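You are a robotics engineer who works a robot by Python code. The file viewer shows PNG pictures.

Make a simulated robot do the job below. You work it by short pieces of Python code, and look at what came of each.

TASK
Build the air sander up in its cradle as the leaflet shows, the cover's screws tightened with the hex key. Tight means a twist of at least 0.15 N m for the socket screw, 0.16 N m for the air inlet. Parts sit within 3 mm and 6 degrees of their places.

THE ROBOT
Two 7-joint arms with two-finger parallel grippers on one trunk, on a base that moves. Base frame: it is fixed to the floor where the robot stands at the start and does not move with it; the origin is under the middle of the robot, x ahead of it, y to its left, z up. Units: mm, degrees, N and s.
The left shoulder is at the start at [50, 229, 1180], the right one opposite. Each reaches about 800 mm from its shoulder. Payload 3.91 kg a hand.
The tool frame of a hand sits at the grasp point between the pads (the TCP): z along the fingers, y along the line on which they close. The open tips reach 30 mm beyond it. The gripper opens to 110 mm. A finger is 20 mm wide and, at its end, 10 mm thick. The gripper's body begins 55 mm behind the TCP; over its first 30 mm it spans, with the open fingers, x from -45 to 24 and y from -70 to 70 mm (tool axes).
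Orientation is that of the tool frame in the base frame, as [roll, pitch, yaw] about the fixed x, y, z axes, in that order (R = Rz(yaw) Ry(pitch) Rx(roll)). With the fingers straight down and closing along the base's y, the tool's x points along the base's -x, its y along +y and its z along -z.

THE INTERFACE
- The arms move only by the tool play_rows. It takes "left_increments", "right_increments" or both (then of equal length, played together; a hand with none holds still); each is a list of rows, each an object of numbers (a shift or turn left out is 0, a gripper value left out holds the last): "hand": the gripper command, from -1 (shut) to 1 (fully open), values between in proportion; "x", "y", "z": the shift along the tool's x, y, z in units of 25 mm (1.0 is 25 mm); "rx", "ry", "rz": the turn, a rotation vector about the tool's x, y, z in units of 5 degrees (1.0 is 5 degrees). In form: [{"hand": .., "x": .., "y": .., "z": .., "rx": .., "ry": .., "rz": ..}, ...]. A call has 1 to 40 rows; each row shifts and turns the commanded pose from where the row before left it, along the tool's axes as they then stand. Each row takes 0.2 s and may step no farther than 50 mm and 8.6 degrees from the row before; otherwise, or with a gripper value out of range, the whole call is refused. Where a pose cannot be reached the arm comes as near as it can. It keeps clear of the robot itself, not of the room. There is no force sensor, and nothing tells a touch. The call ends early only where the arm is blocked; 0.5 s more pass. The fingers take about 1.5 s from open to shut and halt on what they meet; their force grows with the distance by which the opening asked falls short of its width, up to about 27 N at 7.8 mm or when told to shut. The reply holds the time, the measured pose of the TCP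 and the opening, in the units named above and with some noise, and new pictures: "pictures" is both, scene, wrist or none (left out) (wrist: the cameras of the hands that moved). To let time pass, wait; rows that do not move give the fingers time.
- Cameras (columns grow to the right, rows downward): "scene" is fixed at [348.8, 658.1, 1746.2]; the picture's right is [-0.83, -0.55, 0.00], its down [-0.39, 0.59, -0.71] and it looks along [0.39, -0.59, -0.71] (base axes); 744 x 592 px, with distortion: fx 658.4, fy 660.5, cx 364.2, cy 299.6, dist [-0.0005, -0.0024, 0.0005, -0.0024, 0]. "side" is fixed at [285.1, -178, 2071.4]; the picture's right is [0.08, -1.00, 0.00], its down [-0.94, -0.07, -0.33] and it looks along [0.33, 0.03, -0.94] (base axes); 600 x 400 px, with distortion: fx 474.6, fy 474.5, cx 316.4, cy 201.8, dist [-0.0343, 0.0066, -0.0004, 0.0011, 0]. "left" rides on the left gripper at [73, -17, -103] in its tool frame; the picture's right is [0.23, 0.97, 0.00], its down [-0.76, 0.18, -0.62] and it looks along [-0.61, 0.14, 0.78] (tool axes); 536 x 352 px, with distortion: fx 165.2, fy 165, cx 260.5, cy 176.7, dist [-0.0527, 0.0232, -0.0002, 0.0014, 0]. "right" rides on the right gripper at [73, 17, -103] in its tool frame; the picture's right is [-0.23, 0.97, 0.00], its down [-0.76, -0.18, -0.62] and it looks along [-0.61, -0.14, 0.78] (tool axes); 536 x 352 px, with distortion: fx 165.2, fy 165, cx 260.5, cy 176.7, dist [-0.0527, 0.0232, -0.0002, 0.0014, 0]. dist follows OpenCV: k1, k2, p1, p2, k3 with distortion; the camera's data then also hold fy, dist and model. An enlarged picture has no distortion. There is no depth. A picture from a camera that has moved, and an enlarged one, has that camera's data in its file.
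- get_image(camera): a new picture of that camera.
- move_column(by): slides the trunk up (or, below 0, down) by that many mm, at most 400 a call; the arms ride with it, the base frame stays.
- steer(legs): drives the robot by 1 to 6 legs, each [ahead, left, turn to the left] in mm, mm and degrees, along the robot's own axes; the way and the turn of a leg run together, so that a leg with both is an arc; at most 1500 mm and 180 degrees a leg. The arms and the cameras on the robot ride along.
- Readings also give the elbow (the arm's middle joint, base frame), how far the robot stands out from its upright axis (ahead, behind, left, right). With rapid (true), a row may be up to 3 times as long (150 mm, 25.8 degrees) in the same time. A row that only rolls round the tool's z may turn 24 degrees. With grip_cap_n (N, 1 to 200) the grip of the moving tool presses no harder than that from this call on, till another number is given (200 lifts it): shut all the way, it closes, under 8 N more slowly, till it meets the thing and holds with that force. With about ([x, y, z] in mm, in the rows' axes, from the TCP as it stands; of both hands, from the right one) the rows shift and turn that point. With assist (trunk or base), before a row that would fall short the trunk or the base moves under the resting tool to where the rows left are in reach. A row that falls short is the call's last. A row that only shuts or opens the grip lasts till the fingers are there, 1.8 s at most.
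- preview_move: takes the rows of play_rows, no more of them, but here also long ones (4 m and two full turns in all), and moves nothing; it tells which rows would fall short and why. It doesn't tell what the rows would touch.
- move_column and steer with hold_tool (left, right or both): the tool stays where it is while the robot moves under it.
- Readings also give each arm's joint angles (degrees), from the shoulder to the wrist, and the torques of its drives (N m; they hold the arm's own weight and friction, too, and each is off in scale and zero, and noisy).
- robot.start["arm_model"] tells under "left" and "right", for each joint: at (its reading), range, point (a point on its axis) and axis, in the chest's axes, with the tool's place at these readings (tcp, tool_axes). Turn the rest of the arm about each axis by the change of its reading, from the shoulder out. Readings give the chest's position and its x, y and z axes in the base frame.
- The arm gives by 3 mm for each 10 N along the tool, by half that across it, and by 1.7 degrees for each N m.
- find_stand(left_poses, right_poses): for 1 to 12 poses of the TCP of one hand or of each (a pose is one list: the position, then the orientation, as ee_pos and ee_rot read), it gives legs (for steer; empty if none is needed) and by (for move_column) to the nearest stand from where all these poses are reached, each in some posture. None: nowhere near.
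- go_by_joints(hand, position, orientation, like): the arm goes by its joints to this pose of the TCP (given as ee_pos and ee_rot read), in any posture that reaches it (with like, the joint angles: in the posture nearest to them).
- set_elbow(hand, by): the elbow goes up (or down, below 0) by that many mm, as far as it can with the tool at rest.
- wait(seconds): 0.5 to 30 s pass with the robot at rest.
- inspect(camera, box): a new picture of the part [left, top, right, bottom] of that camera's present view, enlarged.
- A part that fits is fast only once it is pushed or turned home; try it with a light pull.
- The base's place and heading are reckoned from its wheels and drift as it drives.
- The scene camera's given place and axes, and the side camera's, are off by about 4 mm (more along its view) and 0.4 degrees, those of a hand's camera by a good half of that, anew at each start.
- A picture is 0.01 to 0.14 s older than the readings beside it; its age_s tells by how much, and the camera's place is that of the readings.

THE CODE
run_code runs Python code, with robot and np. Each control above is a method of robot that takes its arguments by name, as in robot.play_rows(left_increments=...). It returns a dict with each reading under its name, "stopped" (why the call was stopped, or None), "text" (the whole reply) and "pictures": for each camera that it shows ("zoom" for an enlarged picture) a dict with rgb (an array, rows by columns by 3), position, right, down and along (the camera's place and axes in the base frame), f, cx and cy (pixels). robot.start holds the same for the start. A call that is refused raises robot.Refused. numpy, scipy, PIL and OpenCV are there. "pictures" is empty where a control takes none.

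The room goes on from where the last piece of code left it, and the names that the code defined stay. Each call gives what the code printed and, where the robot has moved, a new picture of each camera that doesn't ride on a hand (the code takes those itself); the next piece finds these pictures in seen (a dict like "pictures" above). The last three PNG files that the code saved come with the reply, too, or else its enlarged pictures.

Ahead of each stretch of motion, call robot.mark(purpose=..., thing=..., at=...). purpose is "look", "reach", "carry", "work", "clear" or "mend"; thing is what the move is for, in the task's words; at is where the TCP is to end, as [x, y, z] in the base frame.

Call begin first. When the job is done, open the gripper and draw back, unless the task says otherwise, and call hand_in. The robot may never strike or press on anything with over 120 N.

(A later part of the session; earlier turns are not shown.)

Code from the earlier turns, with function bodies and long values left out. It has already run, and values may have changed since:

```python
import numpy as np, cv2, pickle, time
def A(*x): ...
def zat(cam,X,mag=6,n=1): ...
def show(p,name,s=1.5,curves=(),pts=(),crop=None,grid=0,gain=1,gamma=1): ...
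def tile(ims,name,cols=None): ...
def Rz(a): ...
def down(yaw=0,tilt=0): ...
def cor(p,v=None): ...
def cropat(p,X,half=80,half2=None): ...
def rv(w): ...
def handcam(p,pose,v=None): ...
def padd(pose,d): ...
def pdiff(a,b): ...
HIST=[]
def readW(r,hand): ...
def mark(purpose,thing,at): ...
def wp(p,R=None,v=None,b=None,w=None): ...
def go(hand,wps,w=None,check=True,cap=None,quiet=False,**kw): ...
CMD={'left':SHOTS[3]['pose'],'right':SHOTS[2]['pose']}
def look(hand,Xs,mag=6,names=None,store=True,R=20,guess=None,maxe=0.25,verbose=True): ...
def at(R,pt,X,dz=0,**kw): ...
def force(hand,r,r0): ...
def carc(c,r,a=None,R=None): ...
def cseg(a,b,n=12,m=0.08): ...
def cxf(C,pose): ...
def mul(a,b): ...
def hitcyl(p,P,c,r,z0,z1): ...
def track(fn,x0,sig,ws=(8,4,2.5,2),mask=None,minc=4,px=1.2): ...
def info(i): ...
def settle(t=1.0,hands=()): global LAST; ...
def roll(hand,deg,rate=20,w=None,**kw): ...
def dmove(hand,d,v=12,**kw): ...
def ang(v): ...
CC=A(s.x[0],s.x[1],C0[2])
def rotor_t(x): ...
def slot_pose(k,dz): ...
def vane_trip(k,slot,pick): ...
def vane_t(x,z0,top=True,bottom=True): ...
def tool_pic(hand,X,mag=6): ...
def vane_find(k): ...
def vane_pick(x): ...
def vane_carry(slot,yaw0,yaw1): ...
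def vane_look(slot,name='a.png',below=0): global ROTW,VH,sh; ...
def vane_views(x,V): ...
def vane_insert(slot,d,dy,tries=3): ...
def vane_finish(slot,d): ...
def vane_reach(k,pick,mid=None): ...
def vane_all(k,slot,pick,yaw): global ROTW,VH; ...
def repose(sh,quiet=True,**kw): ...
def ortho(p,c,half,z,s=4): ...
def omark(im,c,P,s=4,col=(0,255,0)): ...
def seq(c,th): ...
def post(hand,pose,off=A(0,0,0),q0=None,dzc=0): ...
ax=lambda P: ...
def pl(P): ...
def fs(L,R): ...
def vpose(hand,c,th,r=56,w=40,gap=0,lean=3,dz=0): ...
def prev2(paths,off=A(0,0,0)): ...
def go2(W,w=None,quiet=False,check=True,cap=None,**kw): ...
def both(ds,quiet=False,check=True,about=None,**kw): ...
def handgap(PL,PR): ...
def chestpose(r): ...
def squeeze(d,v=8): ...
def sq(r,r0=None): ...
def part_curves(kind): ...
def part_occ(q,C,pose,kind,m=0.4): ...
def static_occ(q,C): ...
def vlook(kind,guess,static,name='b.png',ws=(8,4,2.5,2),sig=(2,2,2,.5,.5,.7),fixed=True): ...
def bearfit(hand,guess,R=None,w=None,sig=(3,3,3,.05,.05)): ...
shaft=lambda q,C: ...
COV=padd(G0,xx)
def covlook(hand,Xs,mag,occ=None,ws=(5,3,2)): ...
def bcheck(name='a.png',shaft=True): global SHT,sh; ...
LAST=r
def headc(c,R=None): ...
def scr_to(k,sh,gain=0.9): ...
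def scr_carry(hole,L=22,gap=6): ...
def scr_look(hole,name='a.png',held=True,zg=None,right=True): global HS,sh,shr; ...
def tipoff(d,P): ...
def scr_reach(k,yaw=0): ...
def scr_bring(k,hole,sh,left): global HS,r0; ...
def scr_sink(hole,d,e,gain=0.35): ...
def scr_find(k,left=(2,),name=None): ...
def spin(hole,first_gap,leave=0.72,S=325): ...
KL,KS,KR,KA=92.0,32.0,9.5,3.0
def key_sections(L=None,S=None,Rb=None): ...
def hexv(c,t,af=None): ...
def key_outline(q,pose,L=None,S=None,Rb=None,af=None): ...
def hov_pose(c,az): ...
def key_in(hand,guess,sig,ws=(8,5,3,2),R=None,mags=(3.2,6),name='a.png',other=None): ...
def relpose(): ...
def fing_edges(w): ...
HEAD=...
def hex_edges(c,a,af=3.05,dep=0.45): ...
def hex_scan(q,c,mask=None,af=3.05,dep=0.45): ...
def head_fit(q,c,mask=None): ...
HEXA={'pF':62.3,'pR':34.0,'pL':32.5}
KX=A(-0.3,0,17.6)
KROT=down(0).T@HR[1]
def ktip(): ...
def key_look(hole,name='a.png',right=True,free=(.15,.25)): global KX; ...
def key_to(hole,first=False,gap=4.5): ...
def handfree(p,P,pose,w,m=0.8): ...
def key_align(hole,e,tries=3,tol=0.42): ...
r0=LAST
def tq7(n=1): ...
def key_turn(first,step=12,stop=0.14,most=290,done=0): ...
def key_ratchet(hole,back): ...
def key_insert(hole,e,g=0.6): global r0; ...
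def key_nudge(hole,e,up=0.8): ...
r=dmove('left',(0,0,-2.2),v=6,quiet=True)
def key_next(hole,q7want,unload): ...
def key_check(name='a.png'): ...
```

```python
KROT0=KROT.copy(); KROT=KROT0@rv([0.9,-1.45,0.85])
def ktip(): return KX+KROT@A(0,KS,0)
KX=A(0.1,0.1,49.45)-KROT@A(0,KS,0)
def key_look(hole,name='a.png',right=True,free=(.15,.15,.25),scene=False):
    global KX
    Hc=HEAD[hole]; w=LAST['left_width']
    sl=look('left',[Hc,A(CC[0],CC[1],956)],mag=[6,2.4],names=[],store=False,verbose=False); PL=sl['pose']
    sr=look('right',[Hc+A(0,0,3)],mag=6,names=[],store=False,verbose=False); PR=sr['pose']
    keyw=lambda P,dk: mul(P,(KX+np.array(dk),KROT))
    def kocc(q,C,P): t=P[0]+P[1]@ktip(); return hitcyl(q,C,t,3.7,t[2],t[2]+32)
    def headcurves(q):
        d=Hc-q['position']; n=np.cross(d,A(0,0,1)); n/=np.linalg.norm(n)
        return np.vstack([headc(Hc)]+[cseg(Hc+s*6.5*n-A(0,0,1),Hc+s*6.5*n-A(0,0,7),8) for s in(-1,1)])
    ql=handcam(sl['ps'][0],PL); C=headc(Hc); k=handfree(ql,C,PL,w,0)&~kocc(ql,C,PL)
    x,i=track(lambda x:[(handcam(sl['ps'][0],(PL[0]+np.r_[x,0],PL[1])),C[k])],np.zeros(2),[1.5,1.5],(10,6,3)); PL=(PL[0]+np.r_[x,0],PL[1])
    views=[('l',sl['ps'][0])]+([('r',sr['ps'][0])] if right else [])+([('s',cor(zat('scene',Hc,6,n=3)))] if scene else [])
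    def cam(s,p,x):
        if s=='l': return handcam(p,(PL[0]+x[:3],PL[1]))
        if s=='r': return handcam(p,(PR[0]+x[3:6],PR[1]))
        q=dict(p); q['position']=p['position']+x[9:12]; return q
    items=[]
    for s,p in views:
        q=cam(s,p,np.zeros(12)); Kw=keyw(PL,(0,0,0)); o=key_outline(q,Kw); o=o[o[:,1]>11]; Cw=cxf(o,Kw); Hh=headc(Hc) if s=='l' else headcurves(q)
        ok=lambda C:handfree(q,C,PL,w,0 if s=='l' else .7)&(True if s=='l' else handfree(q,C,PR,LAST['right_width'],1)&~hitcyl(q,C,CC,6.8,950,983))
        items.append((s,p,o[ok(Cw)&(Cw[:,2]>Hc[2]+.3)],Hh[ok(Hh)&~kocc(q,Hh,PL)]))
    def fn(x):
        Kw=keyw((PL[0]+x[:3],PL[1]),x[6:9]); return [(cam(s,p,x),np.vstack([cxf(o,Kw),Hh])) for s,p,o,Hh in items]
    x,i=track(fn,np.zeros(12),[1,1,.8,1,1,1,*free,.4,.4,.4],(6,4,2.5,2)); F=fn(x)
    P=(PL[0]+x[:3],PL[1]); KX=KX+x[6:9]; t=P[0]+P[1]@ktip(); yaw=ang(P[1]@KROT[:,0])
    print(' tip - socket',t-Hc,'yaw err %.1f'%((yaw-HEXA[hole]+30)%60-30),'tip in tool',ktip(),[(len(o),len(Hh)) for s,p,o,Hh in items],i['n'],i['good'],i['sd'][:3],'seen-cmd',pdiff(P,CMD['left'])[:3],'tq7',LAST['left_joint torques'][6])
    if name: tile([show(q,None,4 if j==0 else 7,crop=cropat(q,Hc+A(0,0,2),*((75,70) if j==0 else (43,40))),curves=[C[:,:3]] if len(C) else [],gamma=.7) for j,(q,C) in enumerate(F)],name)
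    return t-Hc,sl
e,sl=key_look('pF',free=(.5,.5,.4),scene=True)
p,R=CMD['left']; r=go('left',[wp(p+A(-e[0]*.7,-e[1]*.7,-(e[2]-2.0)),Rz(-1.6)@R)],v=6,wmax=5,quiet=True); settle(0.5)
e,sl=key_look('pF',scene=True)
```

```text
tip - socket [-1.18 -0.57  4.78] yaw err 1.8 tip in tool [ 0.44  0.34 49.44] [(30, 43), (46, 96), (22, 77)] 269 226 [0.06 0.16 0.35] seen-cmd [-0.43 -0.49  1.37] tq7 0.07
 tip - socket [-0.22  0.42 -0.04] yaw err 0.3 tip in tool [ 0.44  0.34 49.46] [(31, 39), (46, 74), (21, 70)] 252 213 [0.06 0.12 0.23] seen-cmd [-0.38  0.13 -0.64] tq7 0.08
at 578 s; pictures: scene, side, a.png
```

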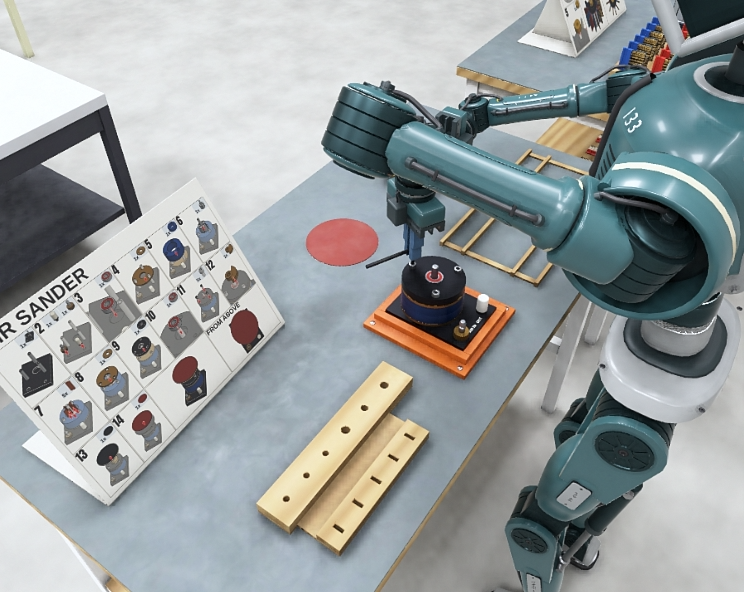

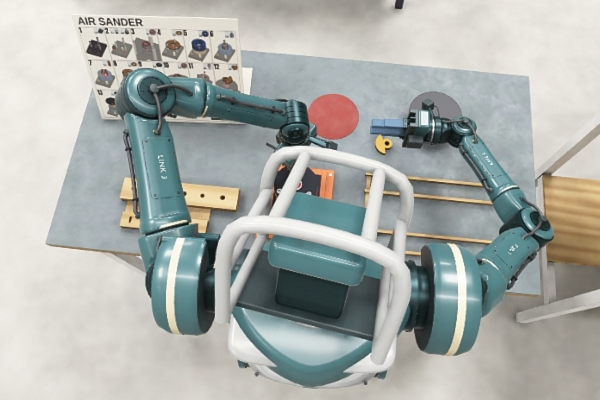

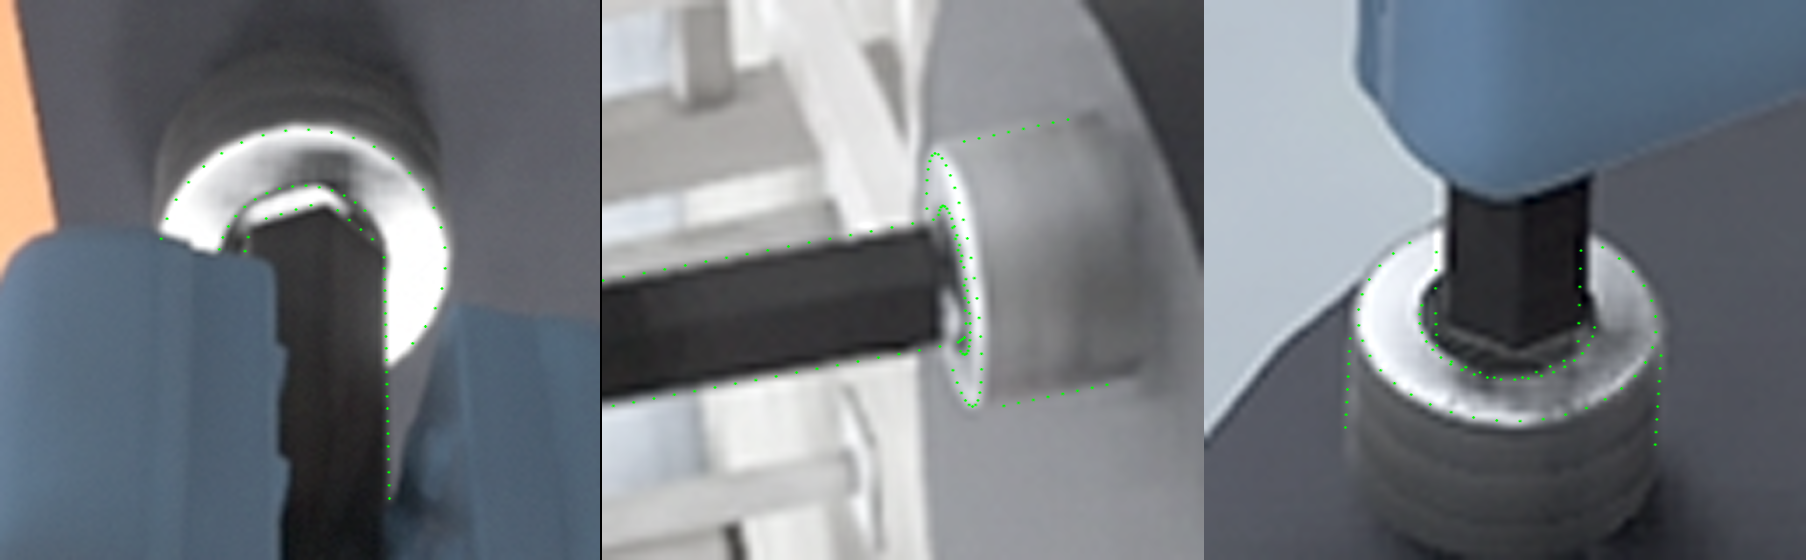

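```python
mark('work','socket screw',CMD['left'][0]-A(0,0,6))
e,ok=key_insert('pF',A(-0.5,0.1,0.9),g=0.6)
if ok:
    a=min(305,LAST['left_joint angles'][6]+166); roll('left',a,rate=14,quiet=True); print(a,tq7(),LAST['left_width'],LAST['left_joint angles']); HEAD['pF'][2]-=a/360*1.25; TF=a
```

```text
F [-2.32 -1.74  1.04]
 tip - socket [ 0.14  0.12 -2.55] yaw err 0.3 tip in tool [ 0.46  0.32 49.46] [(18, 39), (27, 69)] 142 123 [0.06 0.21 0.45] seen-cmd [-0.09 -0.03 -0.26] tq7 0.06
F [-1.06 -0.72  0.83]
304.9 -0.07 5.6 [100.1, 24.0, -117.0, 106.4, 93.1, -65.7, -164.3]
at 585 s; pictures: scene, side, a.png
```

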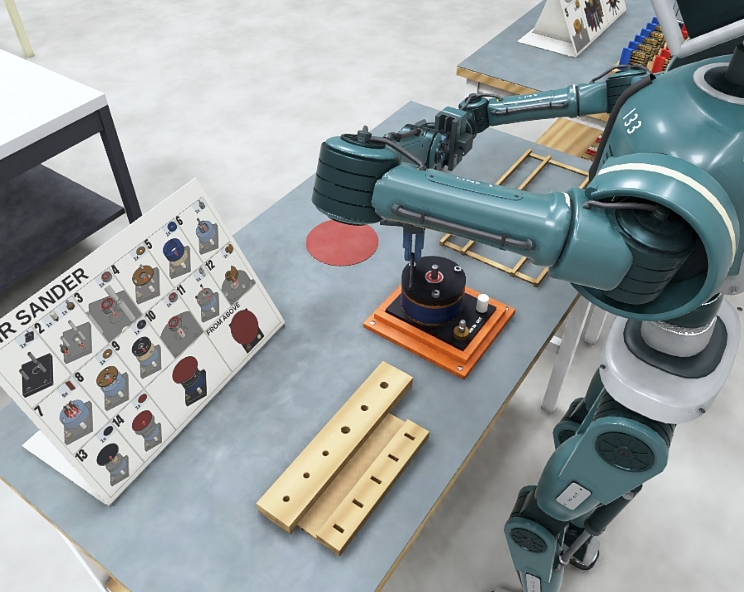

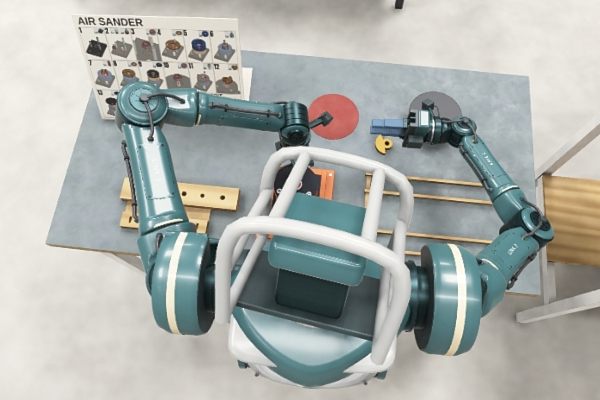

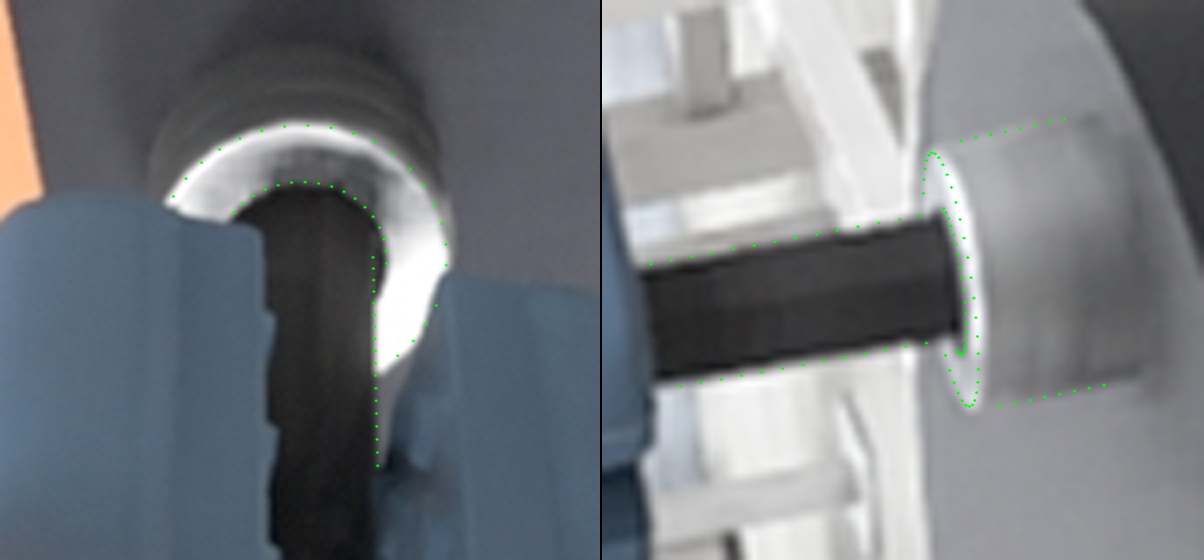

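```python
def key_reset(hole,back,unload=3.5,scene=False):
    roll('left',-unload,rate=4,quiet=True); print('unloaded',tq7(),LAST['left_width'])
    HEXA[hole]=ang(readW(LAST,'left')[1]@KROT[:,0])+back+1.0
    dmove('left',(0,0,7.0),v=14,quiet=True); roll('left',-back-1.0,rate=20,quiet=True); settle(0.5)
    return key_look(hole,free=(.3,.3,.3),scene=scene)[0]
HEAD['pF'][2]=963.9
e=key_reset('pF',180)
```

```text
unloaded 0.12 5.6
 tip - socket [0.65 0.45 3.69] yaw err -0.1 tip in tool [ 0.19  0.28 49.22] [(31, 42), (50, 96)] 181 159 [0.11 0.11 0.29] seen-cmd [-0.71 -0.39  0.04] tq7 0.05
at 590 s; pictures: scene, side, a.png
```

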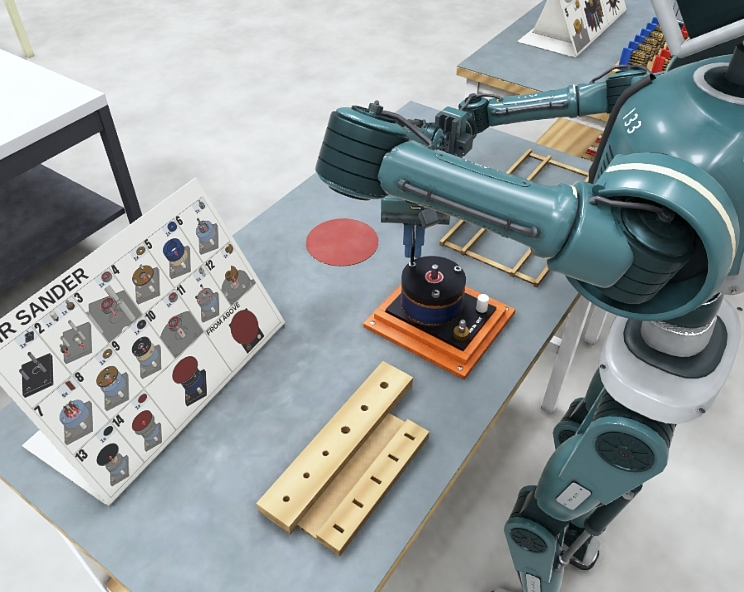

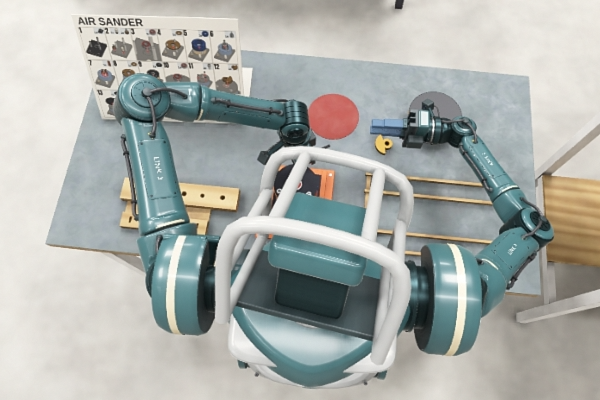

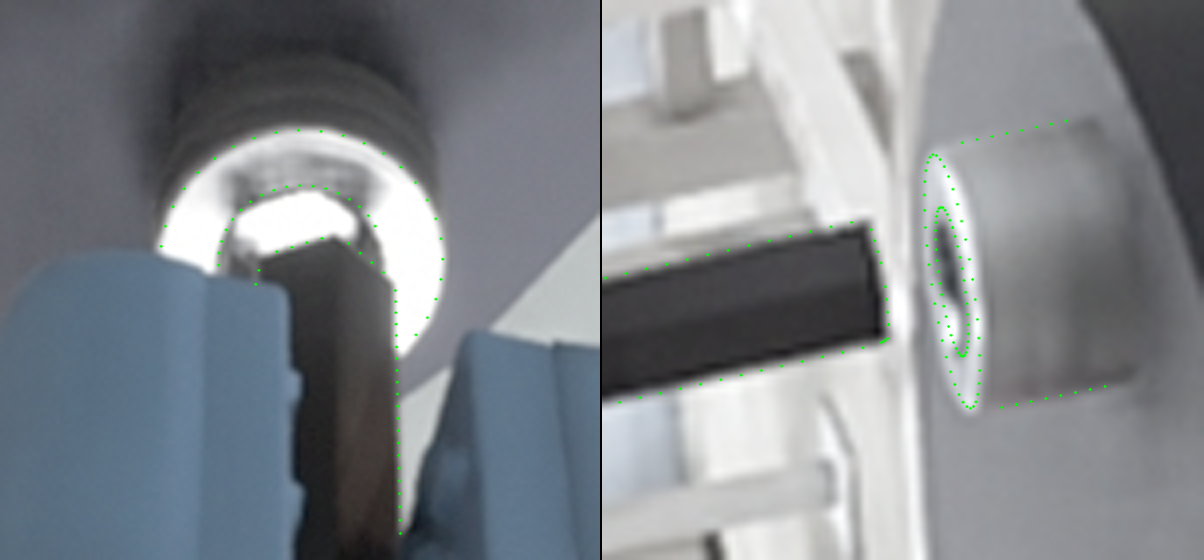

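```python
def key_turn(first,step=10,stop=0.27,most=170):
    log=[]; a=0; w0=LAST['left_width']
    if first: roll('left',first,rate=10,quiet=True); a+=first; log.append((a,tq7(),LAST['left_width']))
    while a+step<=most and LAST['left_width']<w0+0.35:
        t=0.07-np.mean([l[1] for l in log[-2:]]) if log else 0
        if t>=stop: break
        s=step*1.8 if t<0.17 and a+step*1.8<=most else step
        roll('left',s,rate=7,quiet=True); a+=s; log.append((a,tq7(),LAST['left_width']))
    print(log,'q7',LAST['left_joint angles'][6]); return a
e,ok=key_insert('pF',e,g=0.55)
if ok: TF2=key_turn(25,step=9,stop=0.275,most=LAST['left_joint angles'][6]+168); print('F',force('left',LAST,r0))
```

```text
F [-0.02 -0.03 -0.14]
 tip - socket [ 0.21 -0.15 -2.91] yaw err -0.1 tip in tool [ 0.2   0.28 49.22] [(18, 37), (32, 66)] 141 126 [0.21 0.21 0.6 ] seen-cmd [-0.74 -0.78 -0.87] tq7 0.06
F [ 0.61 -0.93  0.63]
[(25, -0.08, 5.6), (41.2, -0.1, 5.7), (57.400000000000006, -0.27, 7.8)] q7 -37.4
F [-1.35 -2.57 -0.55]
at 596 s; pictures: scene, side, a.png
```

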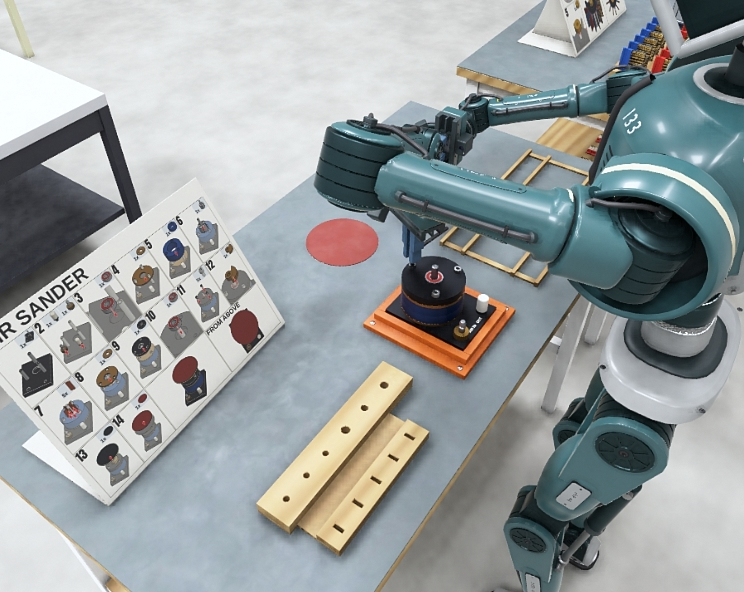

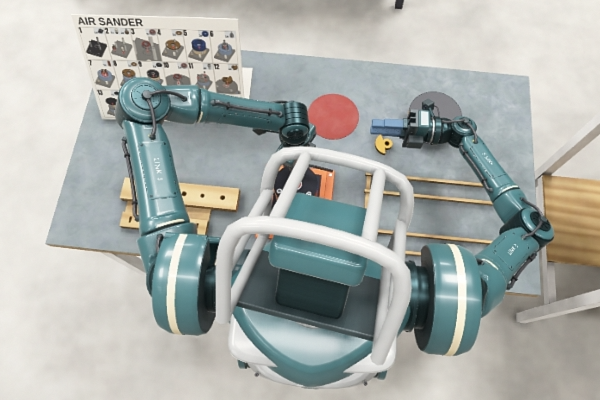

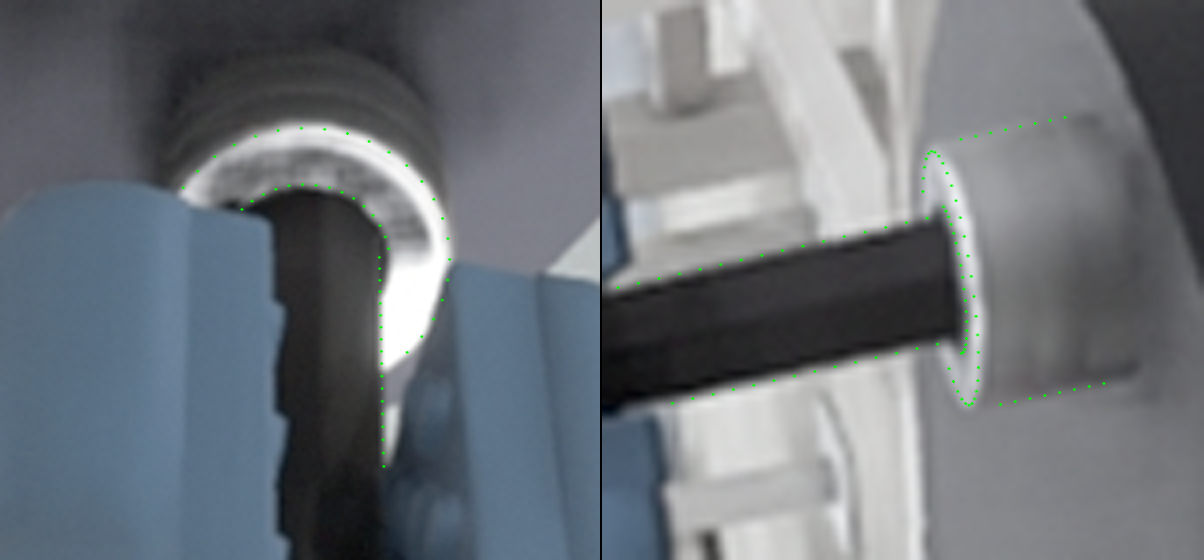

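```python
log=[]
for a in (9,4):
    roll('left',-a,rate=4,quiet=True); log.append((a,tq7(),LAST['left_width']))
print(log); x=key_check()
```

```text
[(9, -0.09, 6.0), (4, 0.06, 5.5)]
shift [ 0.55 -0.12  0.16] turn about handle, short arm, normal [ 0.04 -1.01 -0.99] {'n': 132, 'good': 127, 'med': 0.12, 'sd': array([0.45, 0.54, 0.55, 0.79, 0.63, 0.16, 0.48, 0.85, 0.6 ])}
at 597 s; pictures: scene, side, a.png
```

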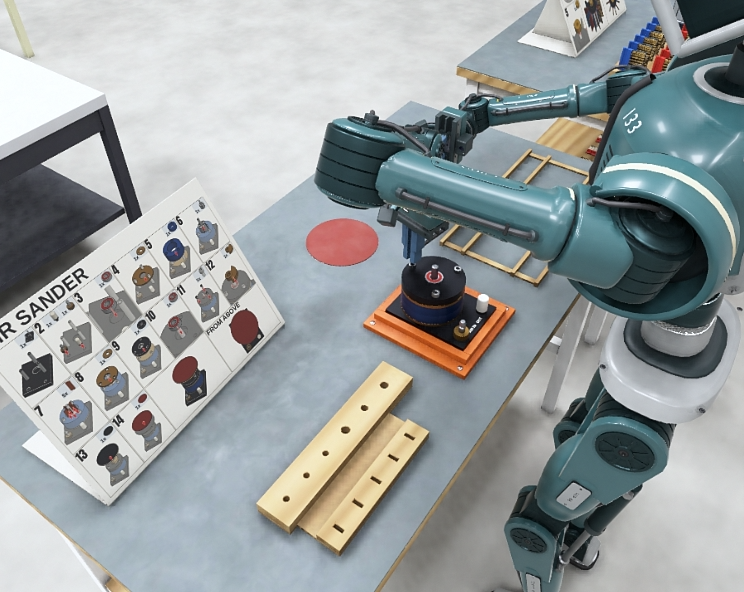

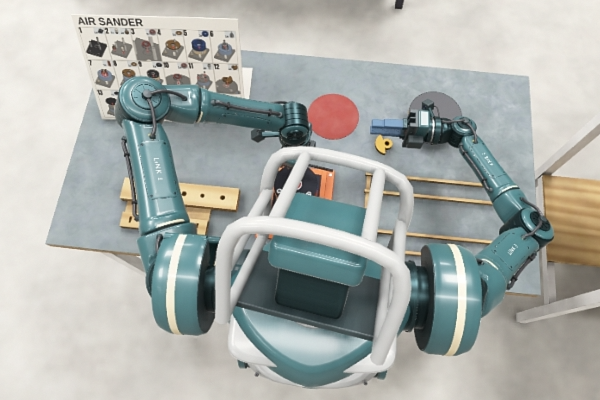

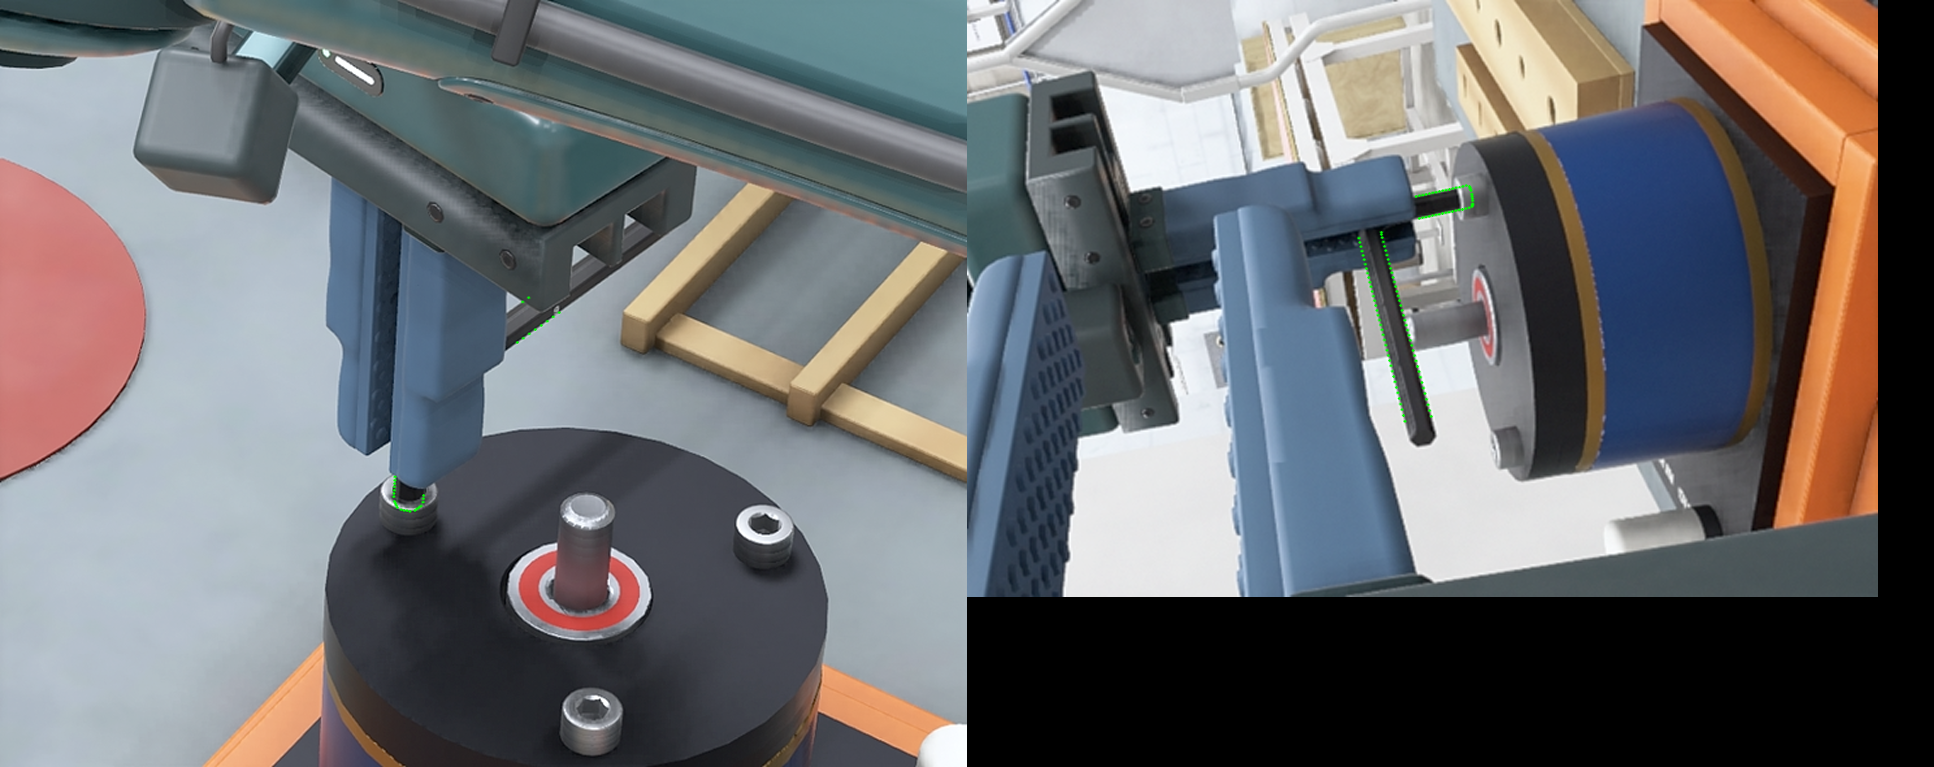

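```python
pc=cor(zat('scene',A(CC[0],CC[1],956),6,n=4)); PLw=readW(LAST,'left')
hm=lambda q,C:handfree(q,C,PLw,6,1.5)&~hitcyl(q,C,CC,7,950,983)
for k in HEAD:
    x,i=track(lambda x:[(pc,headc(A(HEAD[k][0]+x[0],HEAD[k][1]+x[1],x[2])))],[0,0,HEAD[k][2]],[.15,.03,1],(5,3,2),mask=lambda q,C:handfree(q,C,PLw,6,0)&(~hitcyl(q,C,HEAD['pF'],3.8,963,1000))); print(k,x,i['n'],i['good'])
rim=carc((0,0,0),55.92,np.arange(0,360,2.))
x,i=track(lambda x:[(pc,cxf(rim,padd(COV,x)))],np.zeros(6),[.3,.3,.5,.5,.5,.01],(4,3,2),mask=hm,minc=2.5); print('cover',x,info(i))
sr=look('right',[A(CC[0]+25,CC[1],945),A(CC[0]-25,CC[1]-25,945)],mag=6,names=[],store=False,verbose=False)
tile([show(q,None,1.7,gamma=.7) for q in sr['q']],'a.png')
show(pc,'b.png',2.2,gamma=.6,crop=[150,120,640,560])
```

```text
pF [ -0.2   -0.   963.68] 42 39
pR [  0.14   0.   963.27] 73 71
pL [  0.04   0.   964.7 ] 64 45
cover [ 0.5   0.04  0.23  0.27 -0.12 -0.  ] {'n': 143, 'good': 141, 'med': 0.24, 'sd': array([0.12, 0.23, 0.24, 0.08, 0.11, 0.01])}
at 597 s; pictures: a.png, b.png
```

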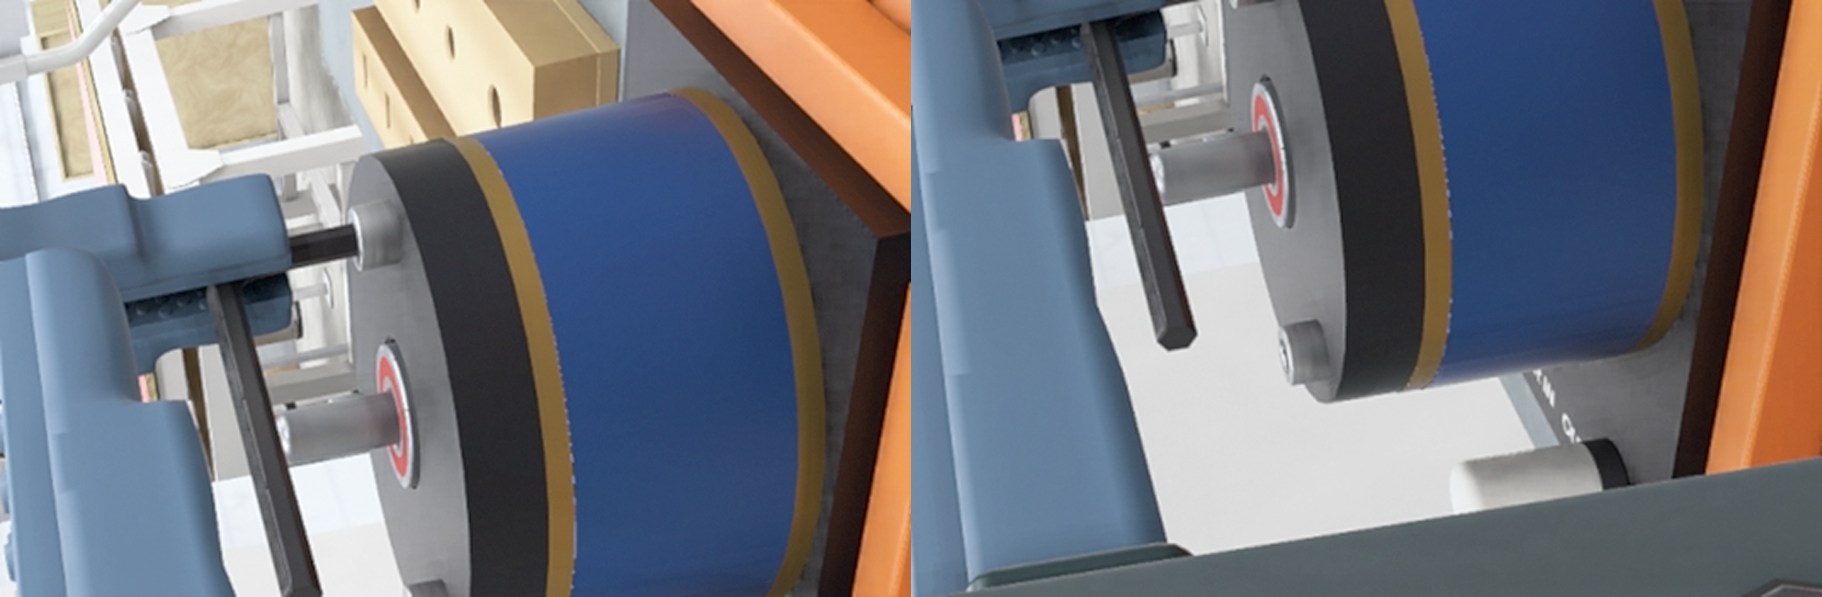

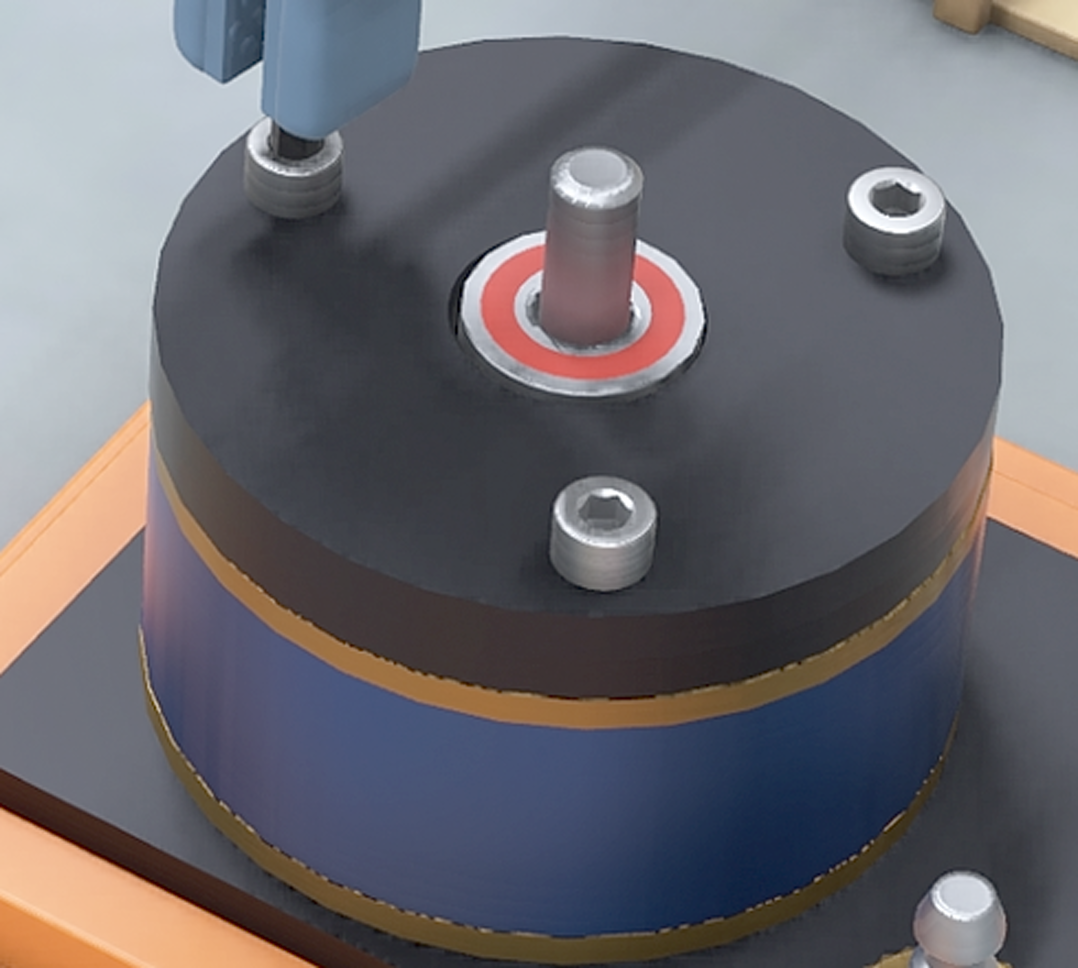

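```python
HEAD['pF'][2]=963.7; HEAD['pR'][2]=963.3; HEXA['pF']=ang(readW(LAST,'left')[1]@KROT[:,0])+2.0
print(HEXA)
def key_next(hole,q7want,scene=True,right=True):
    mark('clear','socket screw',CMD['left'][0]+A(0,0,30))
    p,R=CMD['left']; go('left',[wp(p+A(0,0,7),R,v=15,b=2),wp(A(p[0],p[1],1044),R)],v=70,acc=150,quiet=True)
    Hc=HEAD[hole]; off=(ang(down(0)@KROT[:,0])+180)%360-180; Rs=rv([-0.25,0,0])@down(HEXA[hole]-off+0.2); mark('carry','hex key',Hc-Rs@ktip())
    a=q7want-LAST['left_joint angles'][6]
    if a>80: roll('left',-(a-55),rate=22,quiet=True)
    go('left',[at(Rs,ktip(),Hc,32,b=12),at(Rs,ktip(),Hc,12,v=45,b=3),at(Rs,ktip(),Hc,4,v=14)],v=110,acc=170,quiet=True); settle(0.6,['left'])
KROT=KROT@rv([0,-0.7,-0.9]); KX=A(0.1,0.28,49.22)-KROT@A(0,KS,0)
key_next('pL',121); x=key_check('b.png'); e,sl=key_look('pL',free=(.5,.5,.4),scene=True)
```

```text
{'pF': np.float64(-100.04032224603256), 'pR': np.float64(-204.69994983465716), 'pL': 32.5}
 left t=604.3 cmd [ 694.64  -57.01 1018.18] read-cmd [ 0.68  2.3   4.72  0.13 -0.19  0.05] w=5.3 q=[112, 29, -128, 125, 91, -57, 120] tq=[7.78, -1.43, 1.85, 0.01, 0.01, 0.39, 0.06]
shift [ 0.64 -0.26 -0.44] turn about handle, short arm, normal [0.08 2.07 0.27] {'n': 114, 'good': 95, 'med': 0.28, 'sd': array([0.31, 0.56, 0.56, 0.96, 0.43, 0.35, 0.55, 0.83, 0.64])}
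 tip - socket [1.46 1.52 6.91] yaw err 0.3 tip in tool [-0.71 -0.06 49.25] [(30, 57), (19, 0), (21, 90)] 161 147 [0.19 0.19 0.58] seen-cmd [0.43 1.24 2.95] tq7 0.06
at 604 s; pictures: scene, side, b.png, a.png
```

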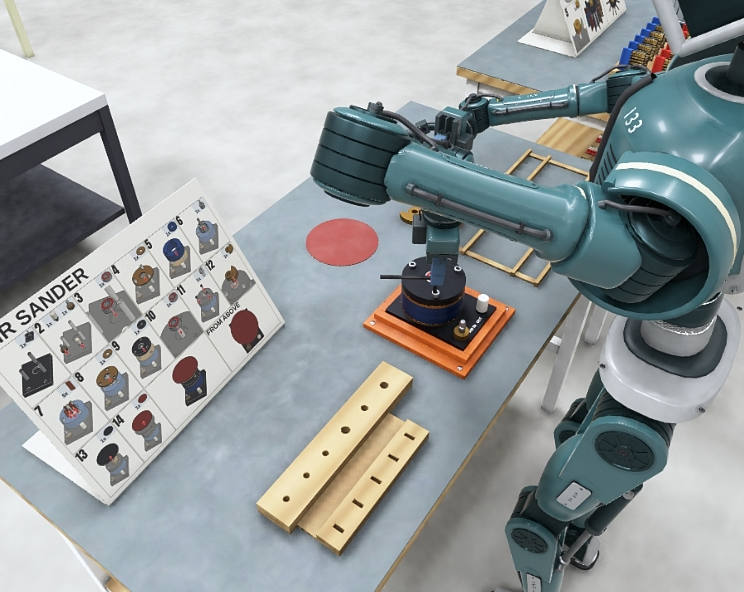

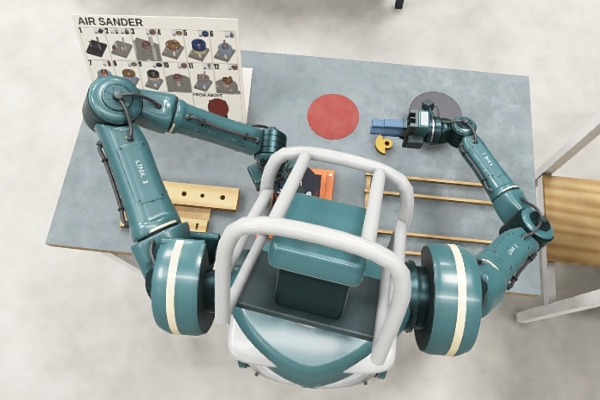

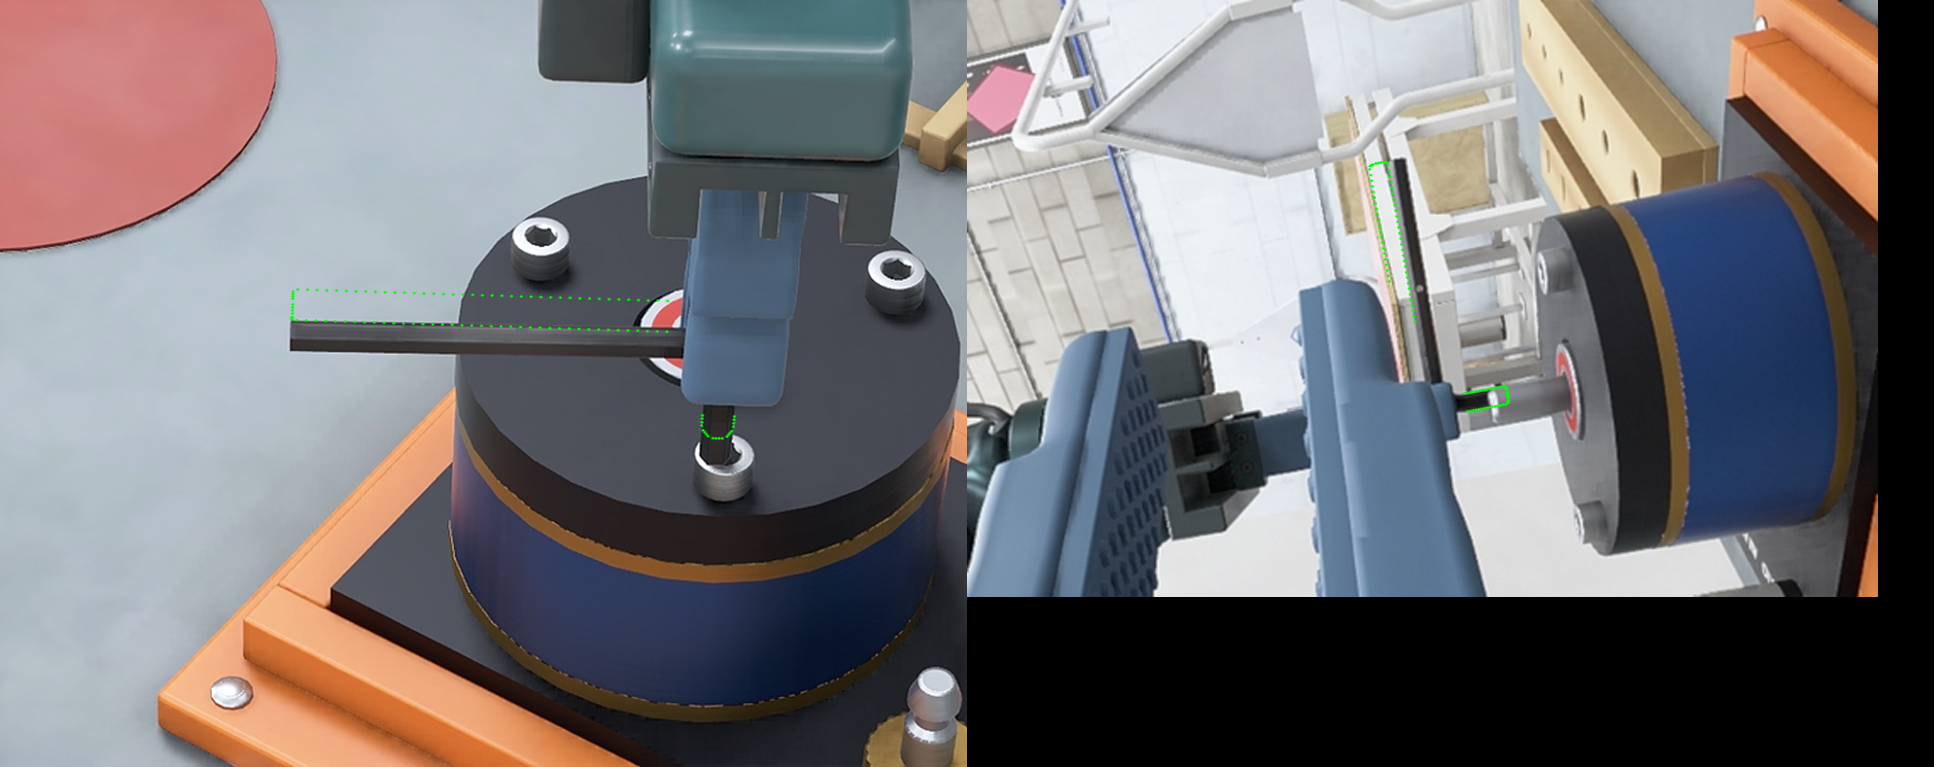

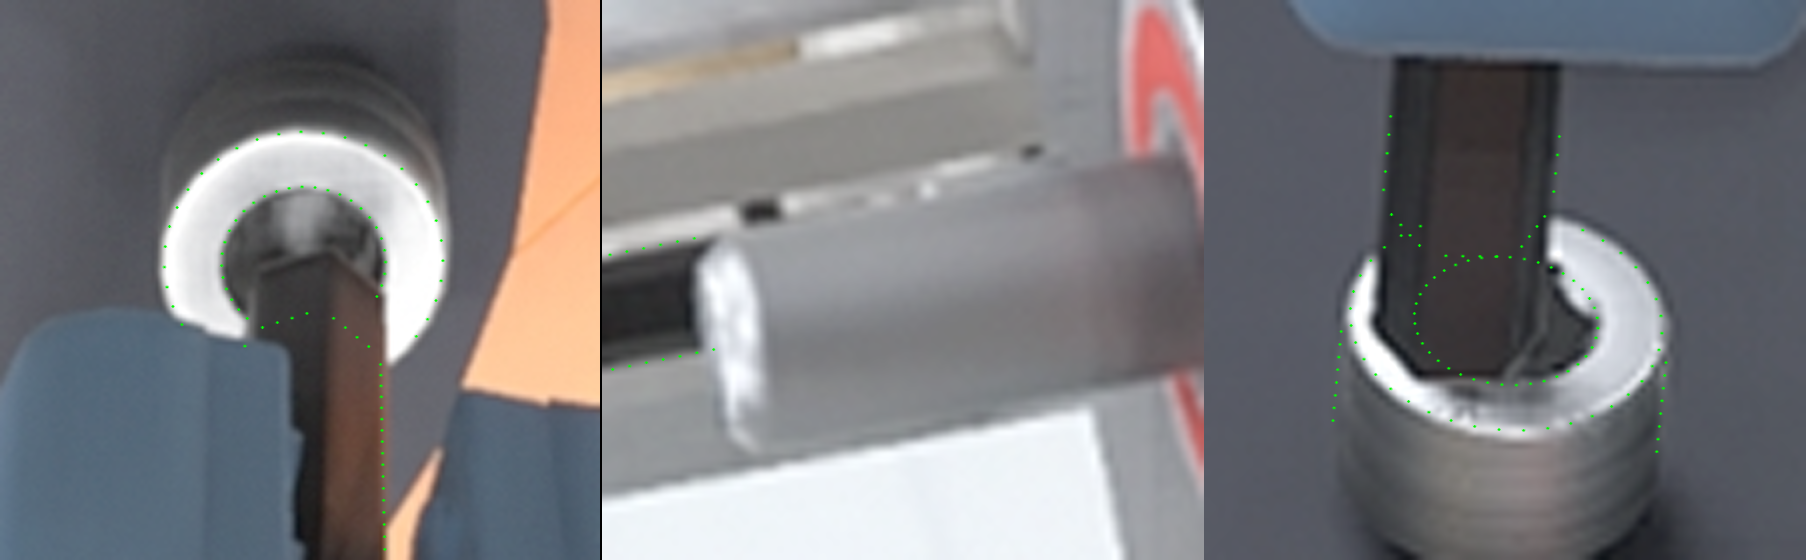

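```python
mark('mend','hex key',CMD['left'][0]+A(0,0,8))
print([(round(r['time'],1),r['left_width'],pdiff(readW(r,'left'),c)[:3].round(1).tolist()) for h,c,r in HIST[-5:]])
r=dmove('left',(-0.6,-0.6,7.0),v=14,quiet=True); r=settle(0.5,['left'])
KX=KX+A(0,0,7)
x=key_check('b.png')
```

```text
[(597.5, 5.5, [-1.5, 0.4, 0.6]), (599.0, 5.3, [-1.7, -1.1, -0.0]), (600.5, 5.3, [-1.9, -0.6, 0.3]), (603.7, 5.3, [0.7, 2.4, 4.7]), (604.3, 5.3, [0.7, 2.3, 4.7])]
 left t=605.8 cmd [ 694.04  -57.61 1025.18] read-cmd [-0.    0.39  1.02  0.15  0.17  0.05] w=5.3 q=[113, 29, -128, 126, 92, -58, 120] tq=[10.78, -0.73, 3.84, -0.19, 0.04, 0.03, 0.06]
shift [ 0.7   1.8  -0.24] turn about handle, short arm, normal [0.7  1.57 0.75] {'n': 197, 'good': 190, 'med': 0.21, 'sd': array([0.26, 0.46, 0.48, 0.44, 0.29, 0.23, 0.46, 0.76, 0.58])}
at 606 s; pictures: scene, side, b.png
```

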